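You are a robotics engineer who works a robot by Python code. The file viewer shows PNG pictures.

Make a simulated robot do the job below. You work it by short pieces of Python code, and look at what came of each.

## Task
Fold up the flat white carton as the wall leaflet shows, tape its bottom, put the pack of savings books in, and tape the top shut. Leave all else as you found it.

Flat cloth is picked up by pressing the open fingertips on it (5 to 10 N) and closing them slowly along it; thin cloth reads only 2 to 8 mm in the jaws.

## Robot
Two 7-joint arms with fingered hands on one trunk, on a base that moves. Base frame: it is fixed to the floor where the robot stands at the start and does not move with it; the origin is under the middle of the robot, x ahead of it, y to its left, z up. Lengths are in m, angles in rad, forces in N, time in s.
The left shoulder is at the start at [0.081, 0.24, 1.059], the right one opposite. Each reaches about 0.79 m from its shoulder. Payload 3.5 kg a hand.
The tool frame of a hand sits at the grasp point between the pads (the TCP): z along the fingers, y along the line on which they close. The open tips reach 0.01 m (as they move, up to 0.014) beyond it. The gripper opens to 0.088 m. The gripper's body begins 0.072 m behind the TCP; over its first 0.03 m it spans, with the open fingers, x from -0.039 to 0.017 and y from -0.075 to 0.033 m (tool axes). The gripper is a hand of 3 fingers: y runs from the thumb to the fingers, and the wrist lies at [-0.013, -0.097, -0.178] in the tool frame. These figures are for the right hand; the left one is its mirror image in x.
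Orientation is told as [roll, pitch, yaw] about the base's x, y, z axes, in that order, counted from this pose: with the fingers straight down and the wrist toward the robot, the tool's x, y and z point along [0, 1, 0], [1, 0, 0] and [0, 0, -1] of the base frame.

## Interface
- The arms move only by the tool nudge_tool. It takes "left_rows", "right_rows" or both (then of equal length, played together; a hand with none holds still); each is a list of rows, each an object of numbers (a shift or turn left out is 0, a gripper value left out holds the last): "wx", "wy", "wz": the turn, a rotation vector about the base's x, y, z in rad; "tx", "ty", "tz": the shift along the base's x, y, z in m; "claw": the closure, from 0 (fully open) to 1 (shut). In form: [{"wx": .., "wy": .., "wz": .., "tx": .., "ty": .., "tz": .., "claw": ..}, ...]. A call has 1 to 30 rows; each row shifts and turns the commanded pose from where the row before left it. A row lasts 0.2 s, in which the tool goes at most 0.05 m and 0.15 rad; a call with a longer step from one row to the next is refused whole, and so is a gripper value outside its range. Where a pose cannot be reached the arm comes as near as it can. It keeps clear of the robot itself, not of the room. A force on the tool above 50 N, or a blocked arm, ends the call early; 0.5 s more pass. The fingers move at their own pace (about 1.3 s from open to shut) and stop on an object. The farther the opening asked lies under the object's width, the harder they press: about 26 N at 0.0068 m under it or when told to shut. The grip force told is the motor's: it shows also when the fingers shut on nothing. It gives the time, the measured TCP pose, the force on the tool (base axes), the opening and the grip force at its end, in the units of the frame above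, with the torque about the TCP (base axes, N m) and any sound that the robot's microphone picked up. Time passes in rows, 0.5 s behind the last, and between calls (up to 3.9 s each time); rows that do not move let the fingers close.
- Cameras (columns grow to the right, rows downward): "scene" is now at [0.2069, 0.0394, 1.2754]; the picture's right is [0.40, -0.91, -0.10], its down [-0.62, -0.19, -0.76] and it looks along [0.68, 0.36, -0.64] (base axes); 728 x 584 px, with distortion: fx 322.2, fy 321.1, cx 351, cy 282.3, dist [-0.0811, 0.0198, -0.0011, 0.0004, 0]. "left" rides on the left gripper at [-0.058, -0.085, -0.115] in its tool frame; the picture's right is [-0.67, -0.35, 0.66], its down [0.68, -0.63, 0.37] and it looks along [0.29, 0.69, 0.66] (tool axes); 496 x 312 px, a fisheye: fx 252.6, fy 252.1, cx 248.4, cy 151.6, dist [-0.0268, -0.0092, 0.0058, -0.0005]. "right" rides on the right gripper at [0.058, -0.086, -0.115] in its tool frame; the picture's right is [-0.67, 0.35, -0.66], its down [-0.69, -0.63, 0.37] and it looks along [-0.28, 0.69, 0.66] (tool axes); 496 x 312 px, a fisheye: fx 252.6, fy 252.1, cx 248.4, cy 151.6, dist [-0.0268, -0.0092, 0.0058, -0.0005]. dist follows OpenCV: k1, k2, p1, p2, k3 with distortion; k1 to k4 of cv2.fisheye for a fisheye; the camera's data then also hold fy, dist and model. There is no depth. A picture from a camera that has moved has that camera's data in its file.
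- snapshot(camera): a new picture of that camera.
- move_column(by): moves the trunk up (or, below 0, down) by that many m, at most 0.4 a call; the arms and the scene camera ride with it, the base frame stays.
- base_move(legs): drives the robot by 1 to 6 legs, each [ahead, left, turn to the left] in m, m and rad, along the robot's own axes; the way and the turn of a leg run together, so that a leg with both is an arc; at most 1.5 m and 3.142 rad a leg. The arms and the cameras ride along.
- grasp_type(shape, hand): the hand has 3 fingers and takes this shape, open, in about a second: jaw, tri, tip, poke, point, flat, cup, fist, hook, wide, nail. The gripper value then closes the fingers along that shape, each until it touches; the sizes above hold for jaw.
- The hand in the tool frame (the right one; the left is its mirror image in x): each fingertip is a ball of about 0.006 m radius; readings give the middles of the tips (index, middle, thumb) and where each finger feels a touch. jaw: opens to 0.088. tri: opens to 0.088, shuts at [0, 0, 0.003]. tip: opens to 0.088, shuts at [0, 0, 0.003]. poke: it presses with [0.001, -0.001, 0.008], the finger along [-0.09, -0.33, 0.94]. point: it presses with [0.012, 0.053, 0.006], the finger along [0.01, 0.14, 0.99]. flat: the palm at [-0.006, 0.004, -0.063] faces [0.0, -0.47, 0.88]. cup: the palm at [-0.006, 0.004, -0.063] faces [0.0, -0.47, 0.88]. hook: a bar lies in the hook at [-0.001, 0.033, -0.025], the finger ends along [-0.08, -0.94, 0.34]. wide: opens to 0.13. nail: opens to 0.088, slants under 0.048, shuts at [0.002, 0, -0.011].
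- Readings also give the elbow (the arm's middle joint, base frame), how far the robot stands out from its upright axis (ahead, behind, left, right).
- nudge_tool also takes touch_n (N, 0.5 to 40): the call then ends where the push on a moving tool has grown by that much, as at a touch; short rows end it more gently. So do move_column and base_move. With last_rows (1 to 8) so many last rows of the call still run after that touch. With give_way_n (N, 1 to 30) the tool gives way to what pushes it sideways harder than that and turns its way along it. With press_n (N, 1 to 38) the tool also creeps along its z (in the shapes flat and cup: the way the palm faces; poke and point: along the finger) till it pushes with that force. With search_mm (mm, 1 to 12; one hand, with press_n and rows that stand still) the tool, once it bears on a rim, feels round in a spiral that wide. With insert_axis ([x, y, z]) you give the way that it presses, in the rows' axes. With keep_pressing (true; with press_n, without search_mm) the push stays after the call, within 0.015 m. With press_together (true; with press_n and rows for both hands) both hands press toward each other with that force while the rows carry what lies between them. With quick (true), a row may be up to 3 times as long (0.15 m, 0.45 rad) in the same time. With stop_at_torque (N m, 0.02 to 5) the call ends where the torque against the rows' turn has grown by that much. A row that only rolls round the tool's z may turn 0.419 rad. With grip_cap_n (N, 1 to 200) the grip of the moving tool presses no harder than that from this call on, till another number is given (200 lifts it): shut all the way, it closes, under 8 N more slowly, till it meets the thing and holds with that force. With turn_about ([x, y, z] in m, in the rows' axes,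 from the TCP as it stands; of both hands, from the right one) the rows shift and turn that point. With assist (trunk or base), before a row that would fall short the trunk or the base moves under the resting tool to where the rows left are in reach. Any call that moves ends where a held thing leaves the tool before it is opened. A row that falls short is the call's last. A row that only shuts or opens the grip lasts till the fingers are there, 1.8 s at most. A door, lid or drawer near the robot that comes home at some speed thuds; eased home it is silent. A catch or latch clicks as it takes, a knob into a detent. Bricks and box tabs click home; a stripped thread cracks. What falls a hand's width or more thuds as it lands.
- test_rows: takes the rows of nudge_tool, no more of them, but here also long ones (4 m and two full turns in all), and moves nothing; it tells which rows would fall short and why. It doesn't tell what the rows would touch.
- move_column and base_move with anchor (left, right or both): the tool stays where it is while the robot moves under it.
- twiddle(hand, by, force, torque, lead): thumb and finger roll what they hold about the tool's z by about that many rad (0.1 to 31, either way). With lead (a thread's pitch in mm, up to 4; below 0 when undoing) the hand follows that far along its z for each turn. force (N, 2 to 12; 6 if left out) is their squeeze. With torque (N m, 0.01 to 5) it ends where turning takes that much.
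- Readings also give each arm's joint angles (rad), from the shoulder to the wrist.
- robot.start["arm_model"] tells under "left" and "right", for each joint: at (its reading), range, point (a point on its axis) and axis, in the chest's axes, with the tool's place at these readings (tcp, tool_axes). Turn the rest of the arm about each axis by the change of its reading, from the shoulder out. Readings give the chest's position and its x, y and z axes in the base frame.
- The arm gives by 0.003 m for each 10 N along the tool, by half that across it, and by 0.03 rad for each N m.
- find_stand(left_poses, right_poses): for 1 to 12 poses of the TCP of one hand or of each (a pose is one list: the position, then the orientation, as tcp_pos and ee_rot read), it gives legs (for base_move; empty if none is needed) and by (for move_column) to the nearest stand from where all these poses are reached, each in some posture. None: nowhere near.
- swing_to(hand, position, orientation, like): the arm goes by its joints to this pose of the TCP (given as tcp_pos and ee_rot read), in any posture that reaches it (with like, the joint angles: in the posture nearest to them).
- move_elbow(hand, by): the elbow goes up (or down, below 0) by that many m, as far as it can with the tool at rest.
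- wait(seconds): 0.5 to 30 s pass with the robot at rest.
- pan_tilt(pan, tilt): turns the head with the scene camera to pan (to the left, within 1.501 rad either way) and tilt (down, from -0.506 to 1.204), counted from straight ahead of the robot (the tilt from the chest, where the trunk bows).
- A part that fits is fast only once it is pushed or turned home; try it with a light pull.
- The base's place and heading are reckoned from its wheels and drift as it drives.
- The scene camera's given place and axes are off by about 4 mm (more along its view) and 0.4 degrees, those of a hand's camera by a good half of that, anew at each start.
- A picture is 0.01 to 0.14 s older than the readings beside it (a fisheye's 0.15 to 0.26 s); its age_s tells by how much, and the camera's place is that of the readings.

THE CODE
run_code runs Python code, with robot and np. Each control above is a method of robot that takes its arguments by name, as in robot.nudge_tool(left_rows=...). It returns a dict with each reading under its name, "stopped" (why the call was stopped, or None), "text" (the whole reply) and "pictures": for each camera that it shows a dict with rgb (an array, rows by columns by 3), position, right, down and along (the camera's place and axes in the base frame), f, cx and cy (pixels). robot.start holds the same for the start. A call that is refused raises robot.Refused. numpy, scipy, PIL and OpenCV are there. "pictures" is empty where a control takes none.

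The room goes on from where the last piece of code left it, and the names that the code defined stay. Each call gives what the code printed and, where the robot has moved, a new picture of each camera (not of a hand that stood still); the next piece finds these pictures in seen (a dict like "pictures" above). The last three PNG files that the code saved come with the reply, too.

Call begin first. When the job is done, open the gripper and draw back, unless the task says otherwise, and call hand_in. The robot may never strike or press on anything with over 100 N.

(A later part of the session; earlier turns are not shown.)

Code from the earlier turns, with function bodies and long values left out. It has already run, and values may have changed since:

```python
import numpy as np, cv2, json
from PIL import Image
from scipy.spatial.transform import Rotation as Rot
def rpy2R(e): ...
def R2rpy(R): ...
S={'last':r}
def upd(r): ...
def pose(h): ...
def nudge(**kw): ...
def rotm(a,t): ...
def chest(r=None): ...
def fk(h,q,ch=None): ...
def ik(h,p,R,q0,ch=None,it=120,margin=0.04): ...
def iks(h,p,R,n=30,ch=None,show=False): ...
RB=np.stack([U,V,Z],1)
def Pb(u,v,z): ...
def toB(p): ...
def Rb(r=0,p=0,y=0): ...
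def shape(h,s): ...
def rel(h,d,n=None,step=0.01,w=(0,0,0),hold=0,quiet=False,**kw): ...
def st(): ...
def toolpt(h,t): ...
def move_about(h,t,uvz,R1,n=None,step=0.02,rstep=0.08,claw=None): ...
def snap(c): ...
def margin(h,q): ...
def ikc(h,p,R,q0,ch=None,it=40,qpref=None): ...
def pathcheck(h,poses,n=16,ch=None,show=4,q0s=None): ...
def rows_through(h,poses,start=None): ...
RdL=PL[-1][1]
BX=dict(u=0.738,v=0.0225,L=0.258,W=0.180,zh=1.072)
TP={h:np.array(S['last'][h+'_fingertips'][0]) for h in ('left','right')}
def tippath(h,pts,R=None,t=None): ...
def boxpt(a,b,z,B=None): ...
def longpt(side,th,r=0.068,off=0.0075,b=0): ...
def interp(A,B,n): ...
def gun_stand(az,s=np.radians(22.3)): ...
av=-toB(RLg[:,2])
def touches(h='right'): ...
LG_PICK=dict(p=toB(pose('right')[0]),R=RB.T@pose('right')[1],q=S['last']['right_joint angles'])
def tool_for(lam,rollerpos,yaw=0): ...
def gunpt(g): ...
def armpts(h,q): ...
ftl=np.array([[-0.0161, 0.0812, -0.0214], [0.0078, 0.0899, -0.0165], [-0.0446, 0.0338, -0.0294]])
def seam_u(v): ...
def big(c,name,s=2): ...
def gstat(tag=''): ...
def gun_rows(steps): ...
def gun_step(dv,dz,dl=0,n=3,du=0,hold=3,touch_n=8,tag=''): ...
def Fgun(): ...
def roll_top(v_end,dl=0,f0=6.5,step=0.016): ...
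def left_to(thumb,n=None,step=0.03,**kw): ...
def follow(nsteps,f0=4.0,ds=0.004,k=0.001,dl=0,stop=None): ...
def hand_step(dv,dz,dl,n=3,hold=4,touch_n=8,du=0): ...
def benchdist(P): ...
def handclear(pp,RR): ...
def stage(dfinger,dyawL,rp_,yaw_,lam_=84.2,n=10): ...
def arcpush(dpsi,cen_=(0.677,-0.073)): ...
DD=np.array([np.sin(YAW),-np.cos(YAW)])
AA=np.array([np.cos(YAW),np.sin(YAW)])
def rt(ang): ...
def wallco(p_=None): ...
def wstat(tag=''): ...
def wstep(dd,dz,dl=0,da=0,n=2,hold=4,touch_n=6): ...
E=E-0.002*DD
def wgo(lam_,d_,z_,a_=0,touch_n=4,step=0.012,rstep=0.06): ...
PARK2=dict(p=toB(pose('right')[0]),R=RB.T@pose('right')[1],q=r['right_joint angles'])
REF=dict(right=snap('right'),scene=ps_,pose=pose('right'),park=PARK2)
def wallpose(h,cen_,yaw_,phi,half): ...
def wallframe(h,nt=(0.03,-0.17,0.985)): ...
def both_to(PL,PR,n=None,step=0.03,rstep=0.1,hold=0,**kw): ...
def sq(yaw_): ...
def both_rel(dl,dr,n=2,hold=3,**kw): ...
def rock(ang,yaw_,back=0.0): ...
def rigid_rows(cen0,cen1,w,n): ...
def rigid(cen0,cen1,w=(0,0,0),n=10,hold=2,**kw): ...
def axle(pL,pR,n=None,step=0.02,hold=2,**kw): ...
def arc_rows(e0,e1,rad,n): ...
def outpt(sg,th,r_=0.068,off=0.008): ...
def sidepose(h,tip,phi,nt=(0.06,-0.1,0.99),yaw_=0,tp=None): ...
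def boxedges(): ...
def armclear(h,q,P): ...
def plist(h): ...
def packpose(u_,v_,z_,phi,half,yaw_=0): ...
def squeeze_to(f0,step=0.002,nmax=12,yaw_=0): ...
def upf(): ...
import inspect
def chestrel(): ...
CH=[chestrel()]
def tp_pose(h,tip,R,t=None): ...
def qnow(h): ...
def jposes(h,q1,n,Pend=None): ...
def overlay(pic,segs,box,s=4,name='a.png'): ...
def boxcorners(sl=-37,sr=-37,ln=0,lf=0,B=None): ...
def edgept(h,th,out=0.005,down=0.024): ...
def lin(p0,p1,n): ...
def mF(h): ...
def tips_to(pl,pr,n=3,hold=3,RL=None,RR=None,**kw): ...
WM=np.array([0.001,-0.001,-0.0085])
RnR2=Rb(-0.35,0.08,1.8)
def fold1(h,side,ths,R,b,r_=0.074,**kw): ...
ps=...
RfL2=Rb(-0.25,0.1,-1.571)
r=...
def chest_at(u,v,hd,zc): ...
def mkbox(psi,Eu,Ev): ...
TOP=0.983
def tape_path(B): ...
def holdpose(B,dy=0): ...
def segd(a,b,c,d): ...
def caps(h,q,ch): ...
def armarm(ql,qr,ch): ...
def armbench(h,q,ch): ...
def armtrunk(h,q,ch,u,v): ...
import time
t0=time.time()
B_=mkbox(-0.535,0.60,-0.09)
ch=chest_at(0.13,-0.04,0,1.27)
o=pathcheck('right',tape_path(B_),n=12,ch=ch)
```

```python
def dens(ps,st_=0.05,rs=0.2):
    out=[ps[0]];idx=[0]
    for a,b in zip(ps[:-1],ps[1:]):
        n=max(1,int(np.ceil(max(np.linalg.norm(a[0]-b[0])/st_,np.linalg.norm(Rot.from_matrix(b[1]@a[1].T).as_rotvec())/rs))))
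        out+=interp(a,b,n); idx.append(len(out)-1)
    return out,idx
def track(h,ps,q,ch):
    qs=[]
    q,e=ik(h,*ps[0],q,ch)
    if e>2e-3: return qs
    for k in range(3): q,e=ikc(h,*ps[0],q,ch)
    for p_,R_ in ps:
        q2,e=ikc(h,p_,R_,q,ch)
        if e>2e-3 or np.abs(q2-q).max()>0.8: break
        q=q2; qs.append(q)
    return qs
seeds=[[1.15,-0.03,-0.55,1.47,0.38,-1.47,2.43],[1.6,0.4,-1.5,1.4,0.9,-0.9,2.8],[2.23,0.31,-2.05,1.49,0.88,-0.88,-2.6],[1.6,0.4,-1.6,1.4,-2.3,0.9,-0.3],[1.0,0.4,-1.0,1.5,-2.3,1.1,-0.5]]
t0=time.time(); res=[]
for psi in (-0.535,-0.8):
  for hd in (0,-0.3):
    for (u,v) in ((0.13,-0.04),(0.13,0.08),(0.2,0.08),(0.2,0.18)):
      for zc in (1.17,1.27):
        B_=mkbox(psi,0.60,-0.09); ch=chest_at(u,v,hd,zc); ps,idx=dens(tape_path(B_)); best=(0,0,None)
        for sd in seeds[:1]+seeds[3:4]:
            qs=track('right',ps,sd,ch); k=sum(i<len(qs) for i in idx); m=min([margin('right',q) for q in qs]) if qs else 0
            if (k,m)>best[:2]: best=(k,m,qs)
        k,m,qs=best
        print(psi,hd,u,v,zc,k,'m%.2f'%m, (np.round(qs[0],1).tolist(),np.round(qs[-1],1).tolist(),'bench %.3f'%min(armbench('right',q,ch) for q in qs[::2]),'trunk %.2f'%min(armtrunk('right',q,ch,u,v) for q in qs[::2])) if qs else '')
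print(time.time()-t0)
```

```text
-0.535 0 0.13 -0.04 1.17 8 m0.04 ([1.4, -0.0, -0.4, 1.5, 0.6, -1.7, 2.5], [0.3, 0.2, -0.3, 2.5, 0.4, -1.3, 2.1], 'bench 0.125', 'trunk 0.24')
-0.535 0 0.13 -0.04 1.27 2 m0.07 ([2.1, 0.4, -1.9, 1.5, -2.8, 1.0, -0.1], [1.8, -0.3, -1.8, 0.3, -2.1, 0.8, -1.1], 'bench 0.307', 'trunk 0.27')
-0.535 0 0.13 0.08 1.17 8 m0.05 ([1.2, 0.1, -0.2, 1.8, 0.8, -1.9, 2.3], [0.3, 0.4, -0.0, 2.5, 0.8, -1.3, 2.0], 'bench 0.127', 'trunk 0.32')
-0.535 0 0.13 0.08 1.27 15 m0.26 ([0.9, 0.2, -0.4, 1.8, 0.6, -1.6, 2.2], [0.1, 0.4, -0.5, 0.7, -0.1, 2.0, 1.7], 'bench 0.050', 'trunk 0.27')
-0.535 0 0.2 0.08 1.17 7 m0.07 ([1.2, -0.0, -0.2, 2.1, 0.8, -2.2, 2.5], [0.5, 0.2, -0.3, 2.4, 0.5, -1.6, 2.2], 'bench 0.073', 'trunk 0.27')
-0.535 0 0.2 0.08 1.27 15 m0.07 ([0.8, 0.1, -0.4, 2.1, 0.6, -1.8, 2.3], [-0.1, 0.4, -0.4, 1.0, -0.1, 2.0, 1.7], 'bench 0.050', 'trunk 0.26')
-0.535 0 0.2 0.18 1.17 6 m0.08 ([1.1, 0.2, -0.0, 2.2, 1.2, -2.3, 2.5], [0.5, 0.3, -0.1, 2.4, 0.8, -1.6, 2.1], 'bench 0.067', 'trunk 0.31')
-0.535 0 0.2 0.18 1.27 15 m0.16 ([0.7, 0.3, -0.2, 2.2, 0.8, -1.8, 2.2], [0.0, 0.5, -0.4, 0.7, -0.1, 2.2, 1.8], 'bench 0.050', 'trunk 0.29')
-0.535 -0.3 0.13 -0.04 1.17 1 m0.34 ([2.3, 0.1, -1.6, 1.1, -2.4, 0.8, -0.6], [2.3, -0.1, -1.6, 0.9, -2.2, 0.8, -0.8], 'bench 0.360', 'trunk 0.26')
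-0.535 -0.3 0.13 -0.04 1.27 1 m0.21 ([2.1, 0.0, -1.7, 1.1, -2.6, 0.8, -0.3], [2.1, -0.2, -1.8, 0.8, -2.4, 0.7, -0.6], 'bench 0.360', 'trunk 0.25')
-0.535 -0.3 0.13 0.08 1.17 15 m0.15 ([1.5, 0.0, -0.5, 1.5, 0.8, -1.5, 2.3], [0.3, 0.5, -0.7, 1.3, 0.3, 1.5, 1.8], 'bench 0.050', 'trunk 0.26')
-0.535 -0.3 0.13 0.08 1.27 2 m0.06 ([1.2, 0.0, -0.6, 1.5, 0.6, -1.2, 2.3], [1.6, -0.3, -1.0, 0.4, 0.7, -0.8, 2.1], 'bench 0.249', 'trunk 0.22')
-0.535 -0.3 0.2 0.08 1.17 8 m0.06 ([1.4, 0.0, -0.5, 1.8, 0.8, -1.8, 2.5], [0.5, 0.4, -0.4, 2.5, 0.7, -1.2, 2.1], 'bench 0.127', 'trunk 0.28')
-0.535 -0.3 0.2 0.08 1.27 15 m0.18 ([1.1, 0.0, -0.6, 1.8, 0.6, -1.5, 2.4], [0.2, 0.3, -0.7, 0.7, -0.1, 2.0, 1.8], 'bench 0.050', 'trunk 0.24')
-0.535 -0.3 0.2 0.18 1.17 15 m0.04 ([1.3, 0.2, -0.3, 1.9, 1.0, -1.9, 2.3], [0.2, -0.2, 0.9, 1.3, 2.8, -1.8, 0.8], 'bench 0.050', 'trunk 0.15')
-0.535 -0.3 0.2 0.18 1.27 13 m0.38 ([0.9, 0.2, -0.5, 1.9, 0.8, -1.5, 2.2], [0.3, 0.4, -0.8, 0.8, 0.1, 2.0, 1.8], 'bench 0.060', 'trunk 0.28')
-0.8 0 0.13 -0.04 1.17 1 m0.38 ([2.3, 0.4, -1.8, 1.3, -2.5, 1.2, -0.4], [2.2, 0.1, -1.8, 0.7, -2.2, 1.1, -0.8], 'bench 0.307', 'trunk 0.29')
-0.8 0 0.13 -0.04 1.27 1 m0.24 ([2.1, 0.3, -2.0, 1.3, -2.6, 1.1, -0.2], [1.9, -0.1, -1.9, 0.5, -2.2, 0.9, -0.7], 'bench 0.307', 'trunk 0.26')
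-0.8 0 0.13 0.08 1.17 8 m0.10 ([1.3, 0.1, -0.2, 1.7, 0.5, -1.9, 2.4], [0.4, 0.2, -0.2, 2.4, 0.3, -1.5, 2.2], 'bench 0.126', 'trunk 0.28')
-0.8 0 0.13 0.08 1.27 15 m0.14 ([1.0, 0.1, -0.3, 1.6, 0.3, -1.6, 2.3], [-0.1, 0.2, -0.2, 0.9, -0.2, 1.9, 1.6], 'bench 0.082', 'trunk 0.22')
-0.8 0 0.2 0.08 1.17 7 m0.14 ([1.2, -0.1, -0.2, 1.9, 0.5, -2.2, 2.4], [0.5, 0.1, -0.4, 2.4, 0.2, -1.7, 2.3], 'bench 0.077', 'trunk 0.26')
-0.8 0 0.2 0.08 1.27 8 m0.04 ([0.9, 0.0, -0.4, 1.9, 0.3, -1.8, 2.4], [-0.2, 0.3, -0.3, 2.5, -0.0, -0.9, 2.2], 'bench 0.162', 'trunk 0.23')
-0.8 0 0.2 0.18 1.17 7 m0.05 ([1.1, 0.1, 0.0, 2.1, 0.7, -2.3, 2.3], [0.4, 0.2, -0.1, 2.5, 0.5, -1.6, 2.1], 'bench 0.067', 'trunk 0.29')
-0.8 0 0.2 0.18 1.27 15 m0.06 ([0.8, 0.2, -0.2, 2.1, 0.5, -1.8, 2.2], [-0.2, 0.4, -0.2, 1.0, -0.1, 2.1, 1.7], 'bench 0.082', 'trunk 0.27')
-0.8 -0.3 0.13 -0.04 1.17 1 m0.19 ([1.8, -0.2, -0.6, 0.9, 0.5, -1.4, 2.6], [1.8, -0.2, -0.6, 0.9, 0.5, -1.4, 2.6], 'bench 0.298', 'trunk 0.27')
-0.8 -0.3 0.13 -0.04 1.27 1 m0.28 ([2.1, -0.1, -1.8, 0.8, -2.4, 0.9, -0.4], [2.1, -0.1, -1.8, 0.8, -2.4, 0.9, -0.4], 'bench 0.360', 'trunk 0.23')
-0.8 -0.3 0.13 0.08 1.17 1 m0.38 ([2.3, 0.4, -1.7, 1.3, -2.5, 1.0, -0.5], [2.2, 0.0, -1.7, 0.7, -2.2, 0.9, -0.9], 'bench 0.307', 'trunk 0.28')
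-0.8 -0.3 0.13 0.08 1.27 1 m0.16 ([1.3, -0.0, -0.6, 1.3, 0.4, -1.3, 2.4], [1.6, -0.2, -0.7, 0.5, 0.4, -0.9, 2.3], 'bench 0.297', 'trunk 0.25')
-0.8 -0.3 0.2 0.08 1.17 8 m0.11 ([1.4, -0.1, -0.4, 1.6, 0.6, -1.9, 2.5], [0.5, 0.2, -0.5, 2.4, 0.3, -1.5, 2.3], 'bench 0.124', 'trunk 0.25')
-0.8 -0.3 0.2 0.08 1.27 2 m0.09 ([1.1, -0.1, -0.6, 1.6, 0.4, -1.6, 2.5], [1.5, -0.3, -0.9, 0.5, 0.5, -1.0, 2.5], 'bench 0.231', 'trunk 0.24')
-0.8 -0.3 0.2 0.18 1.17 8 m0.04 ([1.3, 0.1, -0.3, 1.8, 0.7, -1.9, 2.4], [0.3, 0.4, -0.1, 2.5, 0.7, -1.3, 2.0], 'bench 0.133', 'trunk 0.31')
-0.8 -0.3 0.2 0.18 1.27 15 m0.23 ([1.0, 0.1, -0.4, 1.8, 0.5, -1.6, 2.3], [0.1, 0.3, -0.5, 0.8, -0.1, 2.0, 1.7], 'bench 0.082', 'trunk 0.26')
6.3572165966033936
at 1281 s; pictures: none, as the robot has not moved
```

```python
res=[]
for psi in (-0.45,-0.535,-0.62):
  for (u,v,hd,zc) in ((0.13,0.04,0,1.27),(0.12,0.08,0,1.25),(0.15,0.09,0,1.27),(0.15,0.09,-0.1,1.25),(0.17,0.10,-0.1,1.27)):
        B_=mkbox(psi,0.598,-0.13); ch=chest_at(u,v,hd,zc); ps,idx=dens(tape_path(B_))
        qs=track('right',ps,[0.9,0.2,-0.4,1.8,0.6,-1.6,2.2],ch); k=sum(i<len(qs) for i in idx); m=min([margin('right',q) for q in qs]) if qs else 0
        s_='%.2f %s k%d m%.2f'%(psi,(u,v,hd,zc),k,m)
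        if k>=15:
            s_+=' bench %.3f q4 %.2f..%.2f'%(min(armbench('right',q,ch) for q in qs[::2]),min(q[3] for q in qs),max(q[3] for q in qs))
            for dy in (0,0.2):
                sol=iks('left',*holdpose(B_,dy),n=8,ch=ch); sol=[x for x in sol if x[1][1]>0]
                if sol:
                    ql=sol[0][1]
                    for _ in range(5): ql,e=ikc('left',*holdpose(B_,dy),ql,ch)
                    s_+='\n     dy %.1f L m%.2f %s elb %s aa %s'%(dy,margin('left',ql),np.round(ql,1).tolist(),np.round(toB(fk('left',ql,ch)[2][3]),2).tolist(),[round(float(armarm(ql,qs[i],ch)),3) for i in idx[:8]])
        print(s_)
```

```text
-0.45 (0.13, 0.04, 0, 1.27) k15 m0.30 bench 0.040 q4 0.58..2.21
     dy 0.0 L m0.86 [1.2, 0.5, -1.6, 1.7, 0.2, -0.6, 1.9] elb [0.45, 0.35, 1.18] aa [0.134, 0.075, 0.014, 0.031, 0.06, 0.051, 0.063, 0.108]
     dy 0.2 L m0.65 [0.5, 0.2, -0.9, 1.7, 0.3, -1.0, 1.1] elb [0.32, 0.32, 1.02] aa [0.113, 0.07, 0.019, 0.033, 0.057, 0.051, 0.065, 0.103]
-0.45 (0.12, 0.08, 0, 1.25) k15 m0.33 bench 0.040 q4 0.70..2.19
     dy 0.0 L m0.84 [1.3, 0.4, -1.6, 1.6, 0.2, -0.7, 2.0] elb [0.46, 0.35, 1.18] aa [0.116, 0.064, 0.006, 0.027, 0.056, 0.051, 0.063, 0.108]
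     dy 0.2 L m0.77 [1.3, 0.4, -1.7, 1.7, 0.3, -1.0, 2.2] elb [0.46, 0.33, 1.18] aa [0.093, 0.055, 0.008, 0.025, 0.046, 0.044, 0.065, 0.103]
-0.45 (0.15, 0.09, 0, 1.27) k15 m0.29 bench 0.040 q4 0.52..2.22
     dy 0.0 L m0.80 [1.1, 0.4, -1.5, 1.6, 0.3, -0.8, 1.8] elb [0.46, 0.36, 1.15] aa [0.112, 0.062, 0.006, 0.027, 0.056, 0.051, 0.063, 0.108]
-0.45 (0.15, 0.09, -0.1, 1.25) k15 m0.31 bench 0.040 q4 0.70..2.20
     dy 0.0 L m0.60 [0.5, 0.2, -0.8, 1.8, 0.5, -1.0, 0.9] elb [0.36, 0.33, 0.99] aa [0.118, 0.066, 0.008, 0.028, 0.057, 0.051, 0.064, 0.108]
     dy 0.2 L m0.70 [1.2, 0.5, -1.6, 1.8, 0.4, -1.2, 2.2] elb [0.5, 0.35, 1.15] aa [0.096, 0.058, 0.011, 0.027, 0.049, 0.045, 0.065, 0.103]
-0.45 (0.17, 0.1, -0.1, 1.27) k15 m0.31 bench 0.040 q4 0.42..2.21
     dy 0.0 L m0.72 [0.6, 0.3, -1.0, 1.7, 0.4, -1.0, 1.2] elb [0.42, 0.37, 1.04] aa [0.117, 0.064, 0.007, 0.028, 0.057, 0.051, 0.063, 0.108]
     dy 0.2 L m0.11 [1.9, -0.0, -2.4, 1.8, 0.5, -1.2, -2.9] elb [0.49, 0.17, 1.33] aa [0.068, 0.011, -0.008, 0.006, 0.021, 0.046, 0.065, 0.103]
-0.54 (0.13, 0.04, 0, 1.27) k15 m0.25 bench 0.052 q4 0.68..2.26
     dy 0.0 L m0.92 [1.1, 0.5, -1.4, 1.6, 0.4, -0.5, 1.4] elb [0.43, 0.36, 1.15] aa [0.138, 0.08, 0.018, 0.032, 0.061, 0.051, 0.063, 0.108]
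     dy 0.2 L m0.06 [1.4, 0.5, -1.9, 1.7, 2.8, 0.8, -1.1] elb [0.47, 0.31, 1.23] aa [0.119, 0.076, 0.025, 0.036, 0.06, 0.052, 0.065, 0.103]
-0.54 (0.12, 0.08, 0, 1.25) k15 m0.28 bench 0.052 q4 0.80..2.24
     dy 0.2 L m0.77 [1.0, 0.4, -1.2, 1.6, 0.4, -0.9, 1.6] elb [0.41, 0.36, 1.09] aa [0.099, 0.061, 0.013, 0.028, 0.05, 0.046, 0.065, 0.103]
-0.54 (0.15, 0.09, 0, 1.27) k15 m0.25 bench 0.052 q4 0.69..2.26
     dy 0.0 L m0.09 [1.9, 0.0, -2.5, 1.5, -0.2, -0.8, -2.8] elb [0.47, 0.21, 1.32] aa [0.114, 0.034, -0.002, 0.014, 0.037, 0.051, 0.063, 0.108]
-0.54 (0.15, 0.09, -0.1, 1.25) k15 m0.26 bench 0.052 q4 0.82..2.25
     dy 0.0 L m0.79 [1.3, 0.6, -1.6, 1.7, 0.2, -0.7, 2.0] elb [0.5, 0.36, 1.17] aa [0.123, 0.07, 0.011, 0.029, 0.058, 0.051, 0.063, 0.108]
     dy 0.2 L m0.04 [1.8, 0.3, -2.3, 1.8, 2.8, 1.1, -0.7] elb [0.51, 0.24, 1.3] aa [0.102, 0.041, 0.007, 0.023, 0.044, 0.048, 0.065, 0.103]
-0.54 (0.17, 0.1, -0.1, 1.27) k15 m0.27 bench 0.052 q4 0.64..2.25
     dy 0.0 L m0.07 [1.9, 0.1, -2.5, 1.7, -0.0, -1.0, -2.8] elb [0.51, 0.19, 1.33] aa [0.089, 0.018, -0.009, 0.005, 0.027, 0.051, 0.063, 0.108]
     dy 0.2 L m0.75 [0.9, 0.4, -1.4, 1.8, 0.3, -1.1, 1.9] elb [0.48, 0.37, 1.1] aa [0.1, 0.062, 0.015, 0.029, 0.052, 0.048, 0.065, 0.103]
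-0.62 (0.13, 0.04, 0, 1.27) k15 m0.21 bench 0.063 q4 0.74..2.31
     dy 0.0 L m0.94 [1.2, 0.5, -1.5, 1.5, 0.4, -0.3, 1.4] elb [0.44, 0.35, 1.17] aa [0.142, 0.085, 0.021, 0.034, 0.062, 0.051, 0.063, 0.108]
-0.62 (0.12, 0.08, 0, 1.25) k15 m0.22 bench 0.063 q4 0.87..2.29
     dy 0.0 L m0.85 [1.3, 0.4, -1.5, 1.5, 0.4, -0.4, 1.5] elb [0.45, 0.36, 1.17] aa [0.126, 0.073, 0.013, 0.03, 0.059, 0.051, 0.063, 0.108]
     dy 0.2 L m0.82 [1.1, 0.4, -1.4, 1.6, 0.4, -0.7, 1.7] elb [0.44, 0.36, 1.13] aa [0.105, 0.068, 0.018, 0.03, 0.054, 0.049, 0.065, 0.103]
-0.62 (0.15, 0.09, 0, 1.27) k15 m0.20 bench 0.063 q4 0.77..2.31
     dy 0.0 L m0.81 [1.3, 0.4, -1.7, 1.5, 0.2, -0.4, 1.8] elb [0.48, 0.35, 1.19] aa [0.121, 0.07, 0.012, 0.029, 0.058, 0.051, 0.063, 0.108]
     dy 0.2 L m0.72 [0.9, 0.3, -1.2, 1.6, 0.4, -0.8, 1.4] elb [0.42, 0.36, 1.08] aa [0.099, 0.064, 0.017, 0.029, 0.052, 0.049, 0.065, 0.103]
-0.62 (0.15, 0.09, -0.1, 1.25) k15 m0.21 bench 0.063 q4 0.89..2.30
     dy 0.0 L m0.70 [0.6, 0.3, -0.8, 1.6, 0.8, -0.9, 0.7] elb [0.4, 0.35, 1.02] aa [0.127, 0.074, 0.014, 0.03, 0.06, 0.051, 0.063, 0.108]
     dy 0.2 L m0.77 [0.8, 0.4, -1.1, 1.7, 0.4, -1.0, 1.3] elb [0.43, 0.37, 1.05] aa [0.107, 0.069, 0.02, 0.032, 0.056, 0.05, 0.065, 0.103]
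-0.62 (0.17, 0.1, -0.1, 1.27) k15 m0.22 bench 0.063 q4 0.74..2.29
     dy 0.0 L m0.77 [0.7, 0.4, -1.0, 1.6, 0.6, -0.8, 0.9] elb [0.44, 0.37, 1.06] aa [0.125, 0.073, 0.014, 0.03, 0.059, 0.051, 0.063, 0.108]
at 1281 s; pictures: none, as the robot has not moved
```

```python
BT=mkbox(-0.535,0.598,-0.13); print(BT)
r=upd(robot.wait(seconds=2))
rl=tippath('left',[longpt('far',t,r=0.068,b=0.02) for t in (84,76,68,60,52)]+[boxpt(0.04,0.03,1.06),boxpt(0.03,0.05,1.09)],RfL2)
rr=tippath('right',[longpt('near',t,r=0.045,b=-0.04) for t in (84,76,68,60,52)]+[boxpt(-0.06,-0.05,1.05),boxpt(-0.05,-0.07,1.085)],RnR2)
r=nudge(left_rows=rl,right_rows=rr); st()
def endR(h,yaw_): return Rb(0,-0.3,(-1.571 if h=='left' else 1.571)+0.1+0.6*(yaw_+0.035))
for h,s in (('left',1),('right',-1)):
    ps=[pose(h),tp_pose(h,boxpt(0,s*0.155,1.06),endR(h,BX['yaw'])),tp_pose(h,boxpt(0,s*0.15,0.95),endR(h,BX['yaw'])),tp_pose(h,boxpt(0,s*0.137,0.95,BT),endR(h,BT['yaw'])),tp_pose(h,boxpt(0,s*0.16,1.08,BT),endR(h,BT['yaw']))]
    ps,idx=dens(ps); qs=track(h,ps,qnow(h),chest()); print(h,len(qs),len(ps),min(margin(h,q) for q in qs),max(toB(fk(h,q)[2][3])[1] for q in qs),np.round(qs[-1],2))
```

```text
{'u': np.float64(0.6647891761651591), 'v': np.float64(-0.017304809565007004), 'L': 0.262, 'W': 0.18, 'zh': 0.982, 'yaw': -0.535}
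 L [0.7161 0.1129 1.0849] [-0.2 -0.1  0. ]  R [ 0.6358 -0.0077  1.0773] [ 0.2 -0.3  0.5] None []
left 13 13 0.5318583514399681 0.47713969658781447 [ 0.94  0.82 -1.05  1.06 -1.31  1.52  1.03]
right 13 13 0.3700914086980238 -0.40628285643214385 [ 0.29  1.32 -0.8   2.14 -1.4   0.66  1.91]
at 1285 s; pictures: scene, right, left
```

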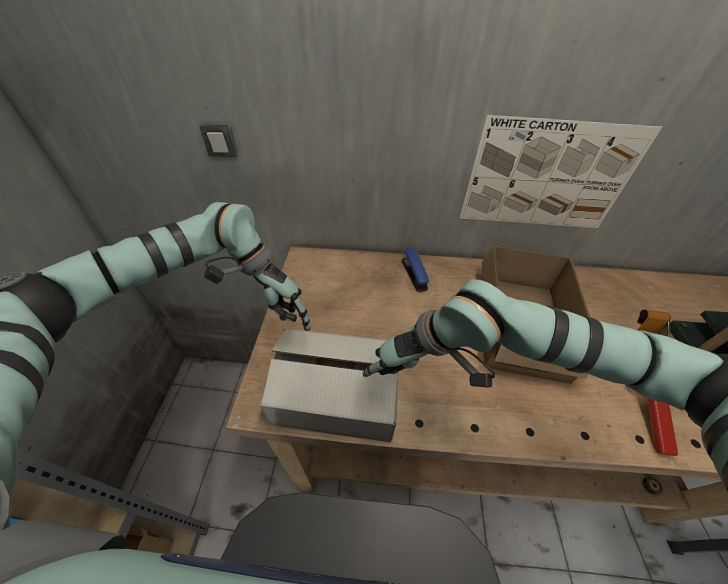

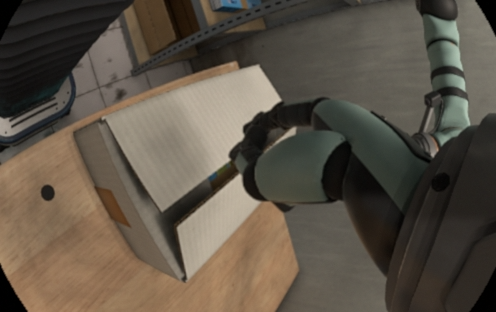

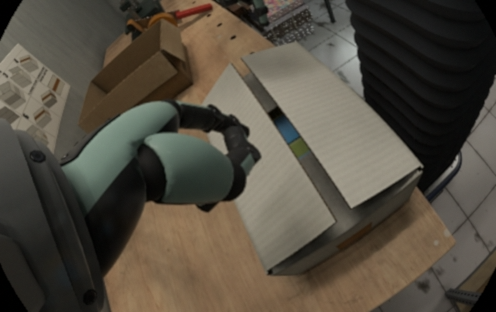

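```python
EL,ER=endR('left',BX['yaw']),endR('right',BX['yaw'])
both_to(tp_pose('left',boxpt(0,0.155,1.07),EL),tp_pose('right',boxpt(0,-0.155,1.07),ER))
r=tips_to(boxpt(0,0.15,0.952),boxpt(0,-0.15,0.952),n=8,RL=EL,RR=ER,touch_n=4)
for b in (0.141,0.138,0.136,0.134,0.132,0.130,0.128):
    r=tips_to(boxpt(0,b,0.952),boxpt(0,-b,0.952),n=2,RL=EL,RR=ER)
    if (mF('left')[1]-mF('right')[1])/2>7: break
print(touches('left'),touches('right'))
```

```text
t 1286.9 stopped: None
  left [0.6954, 0.2715, 1.0538] rpy [0.005, -0.299, -1.468] F [1.0, -0.1, 0.0] M [0.03, 0.02, 0.02] w 0.0 g 0.0 q [0.46, 1.15, -0.69, 1.5, -1.29, 1.28, 1.27] elb [0.42, 0.48, 1.27]
  right [0.6942, -0.1431, 1.0519] rpy [-0.002, -0.304, 1.669] F [0.1, -0.1, -1.1] M [0.03, -0.02, 0.0] w 0.0002 g 0.1 q [0.66, 0.87, -0.86, 1.6, -1.5, 1.19, 1.54] elb [0.49, -0.46, 1.24]
 L [0.6897 0.2122 0.95  ] [-0.2  0.1 -0.3]  R [ 0.6778 -0.0873  0.9488] [-0.1 -0.2 -0.2] 
 L [0.6868 0.2051 0.9513] [-0.2  0.  -0.3]  R [ 0.6805 -0.0814  0.9485] [ 0.2 -0.2 -0. ] 
 L [0.6901 0.2004 0.9503] [ 0.1  0.8 -0.1]  R [ 0.6775 -0.0791  0.9491] [ 0.2 -3.6  1.4] 
 L [0.6885 0.201  0.9503] [0.7 3.3 0. ]  R [ 0.6795 -0.0796  0.9486] [-1.2 -6.8  1. ] 
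 L [0.6872 0.2009 0.9511] [ 0.7 10.9  3. ]  R [ 0.6798 -0.0779  0.9479] [ -2.2 -15.6   3.6] 
['left_touch: [[-0.0117, 0.0546, 0.0066], -, -]'] ['right_touch: [[0.0085, 0.052, 0.0065], -, -]']
at 1298 s; pictures: scene, right, left
```

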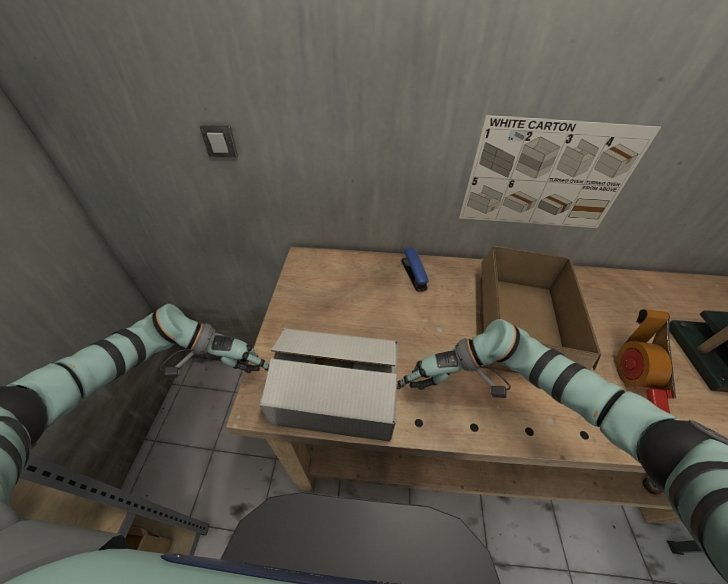

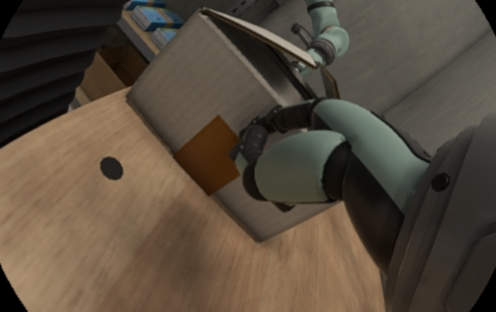

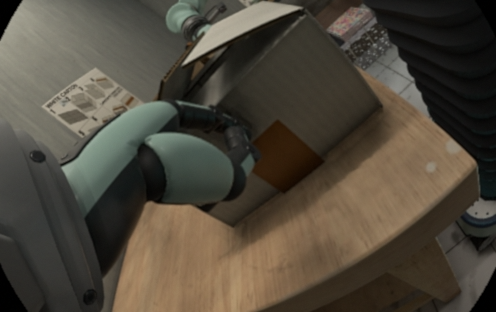

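```python
B0=dict(BX); B0['v']=0.062
def Bmix(s): 
    B=dict(B0)
    for k in ('u','v','yaw'): B[k]=B0[k]+(BT[k]-B0[k])*s
    return B
bq=0.1345
for s0,s1 in ((0,0.33),(0.33,0.66),(0.66,1.0)):
    ss=np.linspace(s0,s1,8)[1:]
    rl=rows_through('left',[tp_pose('left',boxpt(0,bq,0.952,Bmix(s)),endR('left',Bmix(s)['yaw'])) for s in ss])+[{'tx':0.}]*3
    rr=rows_through('right',[tp_pose('right',boxpt(0,-bq,0.952,Bmix(s)),endR('right',Bmix(s)['yaw'])) for s in ss])+[{'tx':0.}]*3
    r=nudge(left_rows=rl,right_rows=rr); print(r['stopped']); f=sq(Bmix(s1)['yaw']); print(np.round(mF('left'),1),np.round(mF('right'),1))
    if f<6: bq-=0.001
    if f>18: bq+=0.001
    if r['stopped'] or f<2: break
sc=snap('scene'); overlay(sc,boxcorners(85,85,64,64,BT),(220,290,480,490))
```

```text
None
squeeze (along, up) [(np.float64(20.5), np.float64(1.2)), (np.float64(-17.6), np.float64(0.1))] ['left_touch: [[-0.0145, 0.0537, 0.0053], -, -]'] ['right_touch: [[0.0124, 0.056, 0.0037], -, -]']
[ 1.8 20.6  1.2] [ -2.1 -17.5   0.1]
None
squeeze (along, up) [(np.float64(24.6), np.float64(3.7)), (np.float64(-22.5), np.float64(0.5))] ['left_touch: [[-0.0138, 0.0515, 0.0055], -, -]'] ['right_touch: [[0.0119, 0.0548, 0.0054], -, -]']
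[ 6.  24.1  3.7] [ -5.  -22.2   0.5]
None
squeeze (along, up) [(np.float64(25.4), np.float64(-1.7)), (np.float64(-25.1), np.float64(0.3))] ['left_touch: [[-0.0153, 0.0548, 0.0057], -, -]'] ['right_touch: [[0.0074, 0.0545, 0.0064], -, -]']
[12.5 22.2 -1.7] [-14.1 -20.9   0.3]
at 1306 s; pictures: scene, right, left, a.png
```

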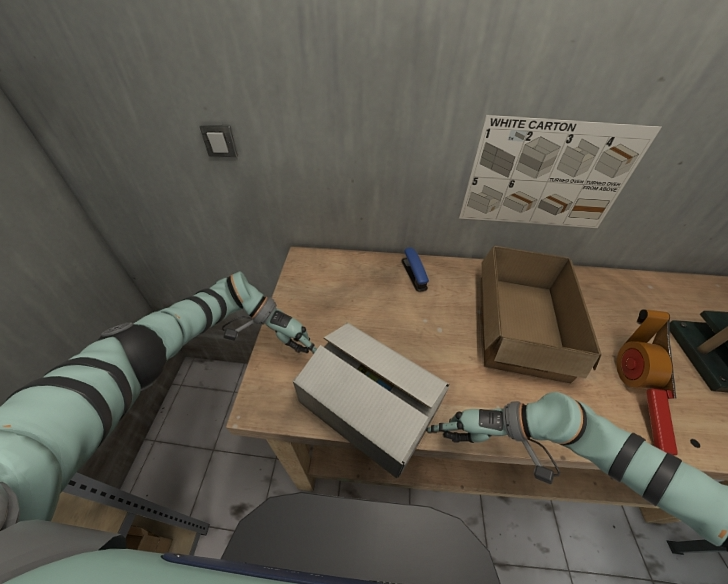

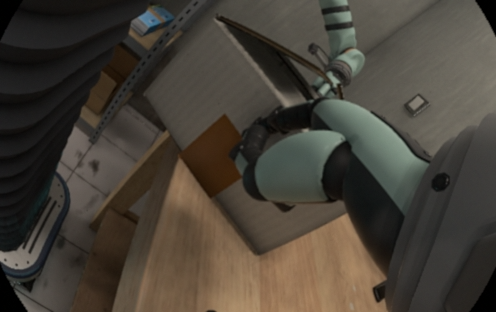

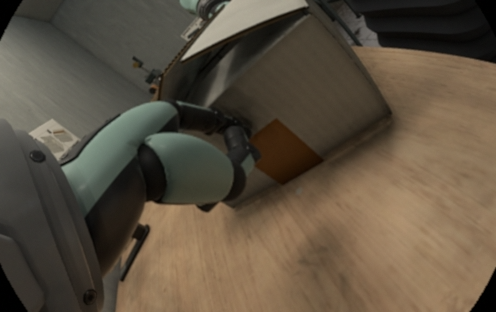

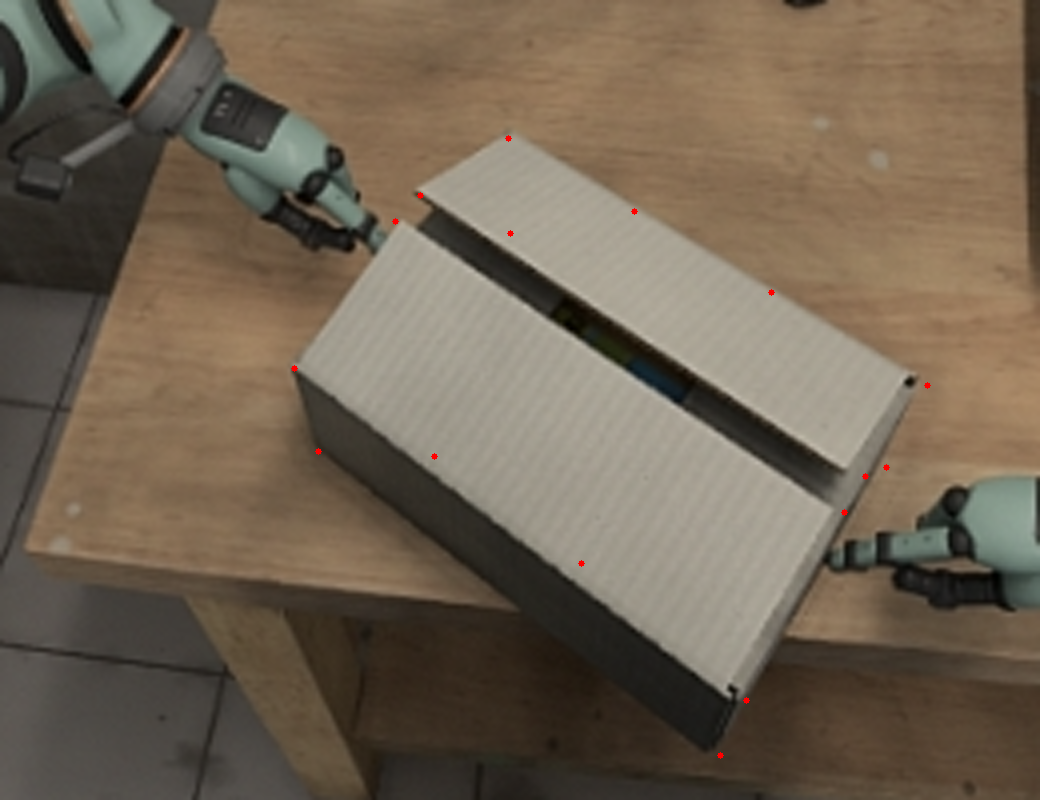

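```python
def tob(p_,B=None):
    B=B or BX; c,s=np.cos(B['yaw']),np.sin(B['yaw']); d=np.array(p_)[:2]-[B['u'],B['v']]; return np.round([c*d[0]+s*d[1],-s*d[0]+c*d[1],p_[2]],4)
import re
def tpts(h):
    l=touches(h)
    if not l: return []
    return [toolpt(h,[float(x) for x in m.split(',')]) for m in re.findall(r'\[(-?[\d.e-]+, -?[\d.e-]+, -?[\d.e-]+)\]',l[0])]
EL,ER=endR('left',BT['yaw']),endR('right',BT['yaw']); bb=rotm([0,0,1],BT['yaw'])@np.array([0,1.,0])
for i in range(4):
    both_rel(bb*0.0012,-bb*0.0012,n=1,hold=3); sq(BT['yaw']); print([tob(p_,BT) for p_ in tpts('left')+tpts('right')])
both_rel(bb*0.015,-bb*0.015,n=2,hold=0)
both_to(tp_pose('left',boxpt(0,0.18,1.10,BT),EL),tp_pose('right',boxpt(0,-0.18,1.10,BT),ER))
PS={c:snap(c) for c in ('scene','left','right')}
overlay(PS['left'],boxcorners(85,85,64,64,BT),(200,30,440,270),name='a.png');overlay(PS['right'],boxcorners(85,85,64,64,BT),(60,30,300,270),name='b.png')
```

```text
squeeze (along, up) [(np.float64(19.6), np.float64(-1.2)), (np.float64(-21.1), np.float64(-2.7))] ['left_touch: [[-0.0159, 0.0548, 0.0029], -, -]'] ['right_touch: [[0.0069, 0.0556, 0.0038], -, -]']
[array([-0.002 ,  0.1332,  0.9476]), array([ 0.0019, -0.1345,  0.9456])]
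squeeze (along, up) [(np.float64(21.1), np.float64(-1.1)), (np.float64(-19.5), np.float64(-3.5))] ['left_touch: [[-0.0145, 0.0574, 0.0054], -, -]'] ['right_touch: [[0.0095, 0.0571, 0.004], -, -]']
[array([-2.000e-04,  1.319e-01,  9.463e-01]), array([-0.001 , -0.1358,  0.9464])]
squeeze (along, up) [(np.float64(19.0), np.float64(-4.1)), (np.float64(-19.4), np.float64(-2.4))] ['left_touch: [[-0.0157, 0.0594, 0.0035], -, -]'] ['right_touch: [[0.0092, 0.0591, 0.0036], -, -]']
[array([0.0018, 0.1308, 0.9466]), array([-0.0028, -0.1346,  0.9475])]
squeeze (along, up) [(np.float64(13.9), np.float64(-3.4)), (np.float64(-14.4), np.float64(-5.2))] ['left_touch: [[-0.0166, 0.0572, -0.0036], -, -]'] ['right_touch: [[0.0065, 0.0618, 0.0031], -, -]']
[array([-5.000e-04,  1.338e-01,  9.540e-01]), array([ 0.0013, -0.131 ,  0.9459])]
t 1313.3 stopped: None
  left [0.7759, 0.1851, 1.0855] rpy [-0.005, -0.296, -1.766] F [-0.3, -0.4, 0.1] M [-0.0, -0.04, 0.0] w 0.0807 g 0.1 q [0.93, 0.83, -0.94, 1.04, -1.42, 1.64, 1.02] elb [0.54, 0.39, 1.29]
  right [0.574, -0.2261, 1.0811] rpy [-0.004, -0.302, 1.371] F [0.9, -0.0, 0.1] M [-0.02, 0.02, 0.0] w 0.0 g 0.1 q [0.1, 1.34, -0.55, 2.2, -1.43, 0.78, 1.87] elb [0.34, -0.55, 1.3]
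at 1313 s; pictures: scene, right, left, a.png, b.png
```

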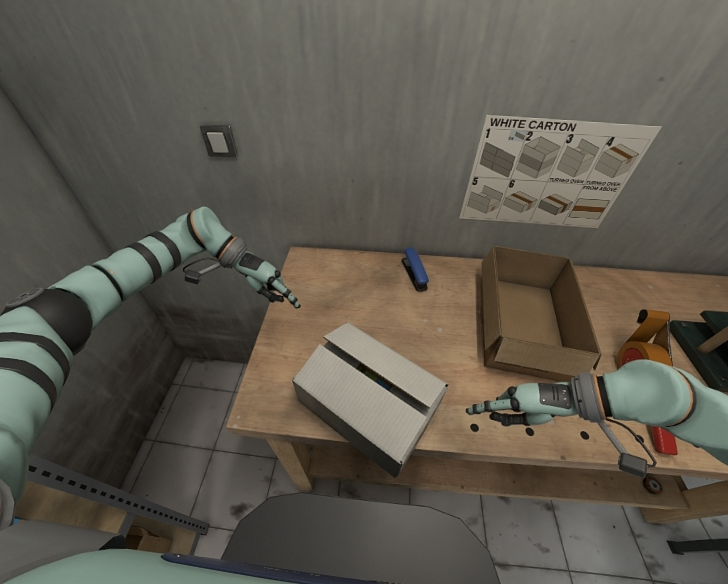

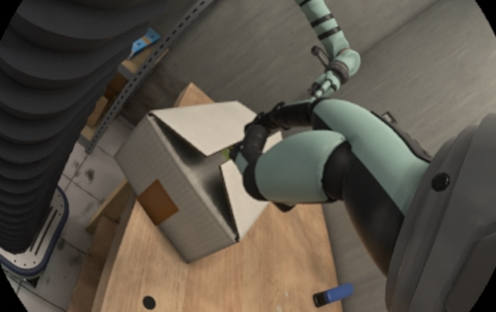

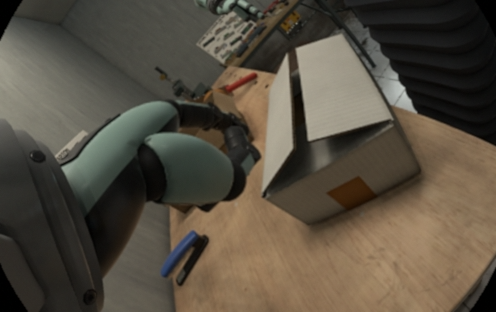

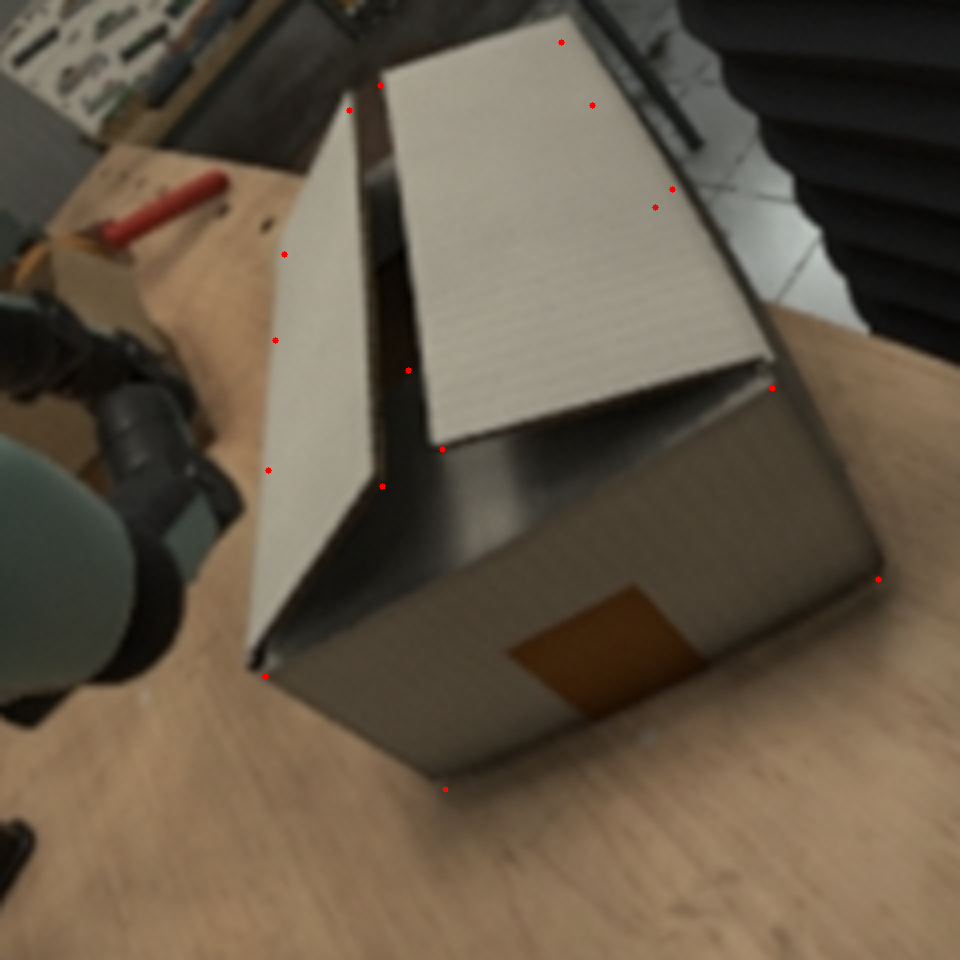

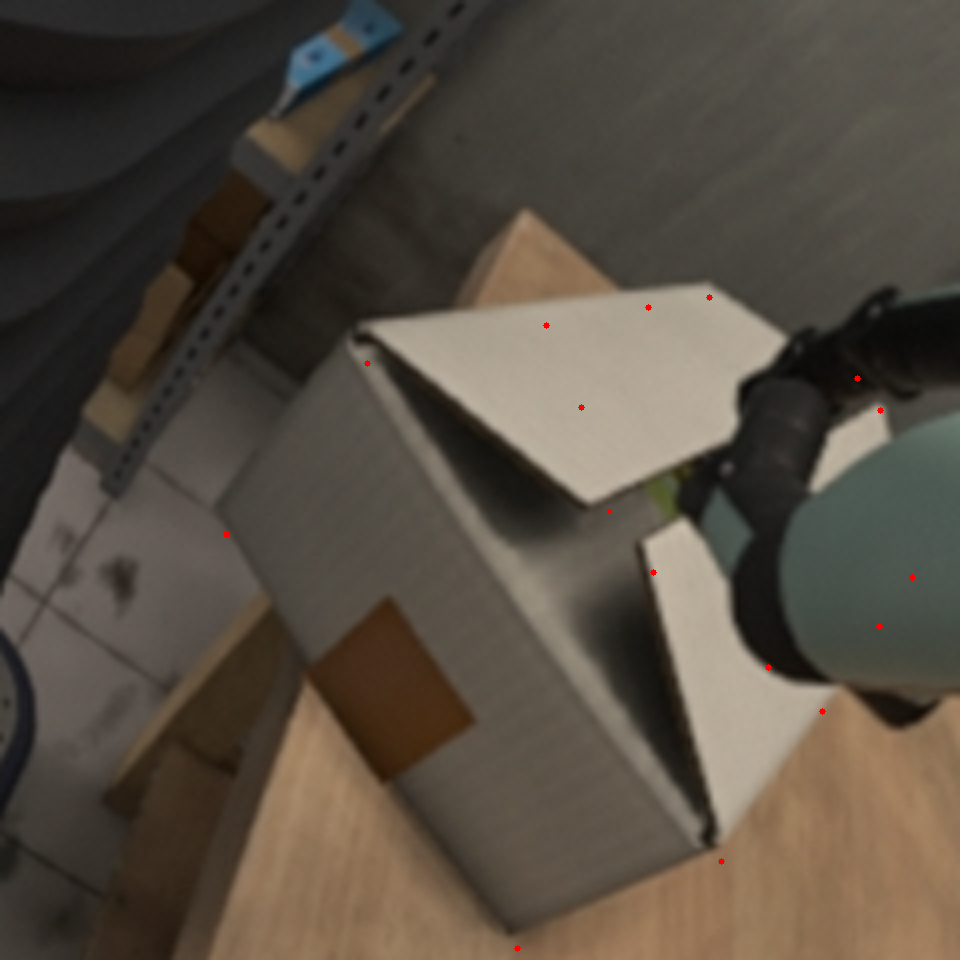

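```python
BX.update(BT); 
print('LG_PICK',np.round(LG_PICK[0],4),np.round(R2rpy(LG_PICK[1]),3)); print('PARK2',[np.round(x,3) if np.ndim(x)<2 else np.round(R2rpy(x),3) for x in PARK2]); print('av',av); print(type(REF), REF.keys() if hasattr(REF,'keys') else len(REF))
chg=chest_at(0.27,-0.475,0,1.3786)
PK=(Pb(*LG_PICK[0]),RB@LG_PICK[1]); PRE=(Pb(*(LG_PICK[0]+0.10*np.array(av))),RB@LG_PICK[1]); UP=(PK[0]+[0,0,0.17],PK[1]); CARRY=tool_for(27,(0.705,-0.63,1.16))
print(np.round(toB(PRE[0]),3), np.round(LG_PICK[1],2))
ps,idx=dens([PRE,PK,UP,CARRY])
for sd in ([0.2,0.72,-0.75,1.57,1.04,0.04,-1.72],[1.08,0.83,-2.1,1.56,-0.87,-1.03,1.62]):
    qs=track('right',ps,sd,chg); print(len(qs),len(ps)); 
    for i in idx:
        if i<len(qs): print('  ',np.round(qs[i],2),np.round(toB(fk('right',qs[i],chg)[2][3]),2))
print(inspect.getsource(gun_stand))
```

```text
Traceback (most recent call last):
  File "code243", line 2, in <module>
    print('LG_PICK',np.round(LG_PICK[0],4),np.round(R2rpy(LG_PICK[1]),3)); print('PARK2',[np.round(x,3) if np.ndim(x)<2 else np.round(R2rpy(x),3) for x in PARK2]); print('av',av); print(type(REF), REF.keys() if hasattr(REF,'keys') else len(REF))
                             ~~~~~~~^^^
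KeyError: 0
at 1313 s; pictures: none, as the robot has not moved
```

```python
chg=chest_at(0.27,-0.475,0,1.3786)
PK=(Pb(*PARK2['p']),RB@PARK2['R']); PRE=(Pb(*(PARK2['p']+0.10*np.array(av)+[0,0,0.02])),PK[1]); UP=(PK[0]+[0,0,0.17],PK[1]); CARRY=tool_for(27,(0.705,-0.63,1.16))
ps,idx=dens([PRE,PK,UP,CARRY])
for sd in (LG_PICK['q'],PARK2['q']):
    qs=track('right',ps,sd,chg); print(len(qs),len(ps)); 
    for i in idx:
        if i<len(qs): print('  ',np.round(qs[i],2),np.round(toB(fk('right',qs[i],chg)[2][3]),2))
print(np.round(toB(CARRY[0]),3))
ims=[]
for k in ('right','scene'):
    print(k,type(REF[k]))
print(REF['pose'],type(REF['park']))
Image.fromarray(cv2.resize(REF['right']['rgb'],None,fx=2,fy=2,interpolation=cv2.INTER_CUBIC)).save('a.png')
pk=REF['park']; 
if isinstance(pk,dict): print(pk.keys())
```

```text
22 22
   [-0.17  0.62 -0.48  1.93  0.9  -0.23 -1.7 ] [ 0.26 -0.88  1.13]
   [ 0.28  0.71 -0.86  1.46  0.95  0.15 -1.64] [ 0.38 -0.89  1.15]
   [ 0.13  0.64 -0.33  1.99  0.94 -0.63 -1.3 ] [ 0.35 -0.89  1.14]
   [ 0.25  0.77  0.05  2.14  1.74 -1.16  1.31] [ 0.38 -0.92  1.18]
22 22
   [ 0.84  1.05 -1.88  1.96 -0.86 -1.02  1.23] [ 0.47 -0.94  1.28]
   [ 0.8   0.85 -1.73  1.47 -1.15 -0.77  1.49] [ 0.49 -0.9   1.24]
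   [ 1.01  1.21 -1.61  2.02 -0.63 -0.63  0.99] [ 0.47 -0.96  1.35]
   [ 1.26  1.63 -1.53  2.18  0.83  0.16  1.98] [ 0.4  -0.99  1.45]
[ 0.697 -0.654  1.289]
right <class 'dict'>
scene <class 'dict'>
(array([ 0.7675, -0.5724,  1.0309]), array([[-0.34594669, -0.06016719,  0.93632302],
       [-0.01897293,  0.99818631,  0.05713247],
       [-0.93806232,  0.002     , -0.3464608 ]])) <class 'dict'>
dict_keys(['p', 'R', 'q'])
at 1313 s; pictures: a.png
```

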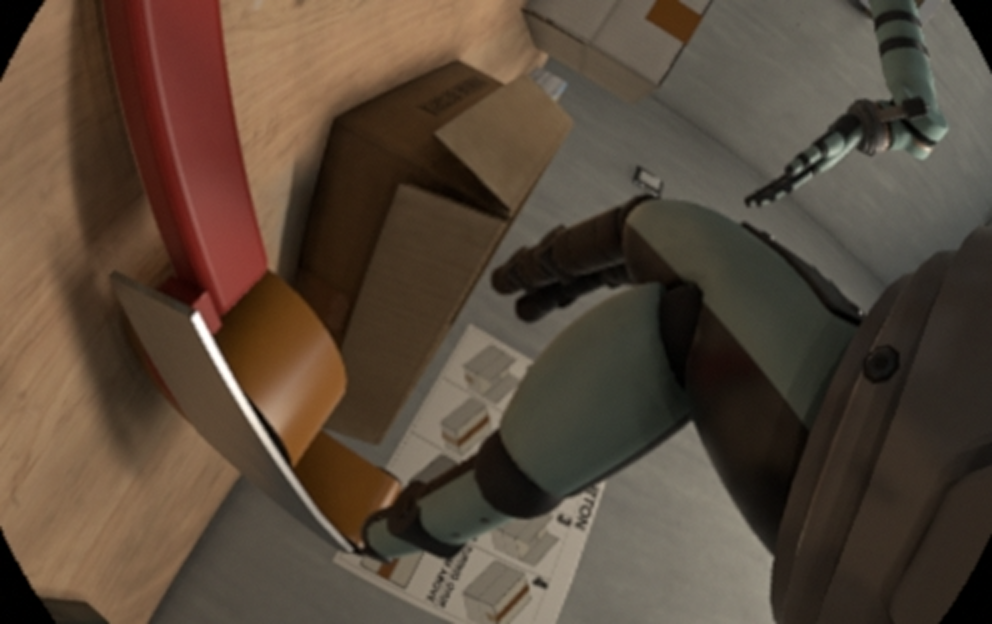

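```python
both_to((Pb(0.72,0.22,1.25),pose('left')[1]),(Pb(0.62,-0.26,1.25),pose('right')[1]))
shape('left','cup'); shape('right','jaw')
HL=holdpose(BT); print(np.round(toB(HL[0]),3))
PLc=(Pb(0.68,0.16,1.22),HL[1])
qL,e=ik('left',*PLc,[0.6,0.3,-0.9,1.9,0.5,-1.0,0.9])
for _ in range(5): qL,e=ikc('left',*PLc,qL)
print(np.round(qL,2),e,armpts('left',qL))
for p_,R_ in jposes('left',qL,6): print(np.round(toB(p_),3))
PRc=(Pb(0.70,-0.22,1.20),PK[1])
qR,e=ik('right',*PRc,[0.1,0.64,-0.33,1.99,0.94,-0.63,-1.3])
for _ in range(5): qR,e=ikc('right',*PRc,qR)
print(np.round(qR,2),e,armpts('right',qR))
for p_,R_ in jposes('right',qR,6): print(np.round(toB(p_),3))
```

```text
t 1315.7 stopped: None
  left [0.7206, 0.2197, 1.2493] rpy [-0.007, -0.299, -1.766] F [-0.1, 0.3, 1.2] M [-0.01, 0.0, 0.0] w 0.0807 g 0.1 q [0.98, 1.2, -0.79, 1.51, -1.3, 1.72, 1.31] elb [0.49, 0.46, 1.36]
  right [0.6215, -0.2592, 1.2504] rpy [-0.003, -0.3, 1.37] F [-0.4, 0.3, 0.5] M [-0.02, -0.05, -0.01] w 0.0 g 0.1 q [0.3, 1.57, -0.24, 2.14, -1.11, 1.08, 1.89] elb [0.36, -0.56, 1.38]
[ 0.605 -0.041  0.938]
[ 0.44  1.36 -0.48  2.24  1.66 -0.68  0.38] 9.643335199057912e-05 {'sh': array([0.30490061, 0.21987312, 1.38040583]), 'el': array([0.39631532, 0.50352401, 1.32879461]), 'wr': array([0.60004545, 0.3013358 , 1.34158471]), 'w7': array([0.62856053, 0.26320907, 1.31407193]), 'tcp': array([0.67997421, 0.15994926, 1.21998795]), 'palm': array([0.64891388, 0.21591227, 1.29001247]), 'cam': array([0.56623661, 0.21943591, 1.30664483])}
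[0.73  0.163 1.301]
[0.75  0.141 1.357]
[0.779 0.15  1.381]
[0.794 0.167 1.352]
[0.766 0.17  1.285]
[0.683 0.16  1.218]
[-0.02  0.74 -0.14  2.42  0.98 -0.92 -1.  ] 0.00020738779445594513 {'sh': array([ 0.29656352, -0.26039174,  1.37790994]), 'el': array([ 0.32055876, -0.45916202,  1.15113954]), 'wr': array([ 0.53195486, -0.30727853,  1.27273843]), 'w7': array([ 0.57507731, -0.27662701,  1.25774937]), 'tcp': array([ 0.69995196, -0.22002097,  1.19989122]), 'palm': array([ 0.61380668, -0.24499526,  1.23079312]), 'cam': array([ 0.56711971, -0.2982015 ,  1.18481531])}
[ 0.649 -0.204  1.287]
[ 0.685 -0.191  1.324]
[ 0.721 -0.209  1.332]
[ 0.74  -0.233  1.302]
[ 0.734 -0.239  1.249]
[ 0.704 -0.218  1.199]
at 1318 s; pictures: scene, right, left
```

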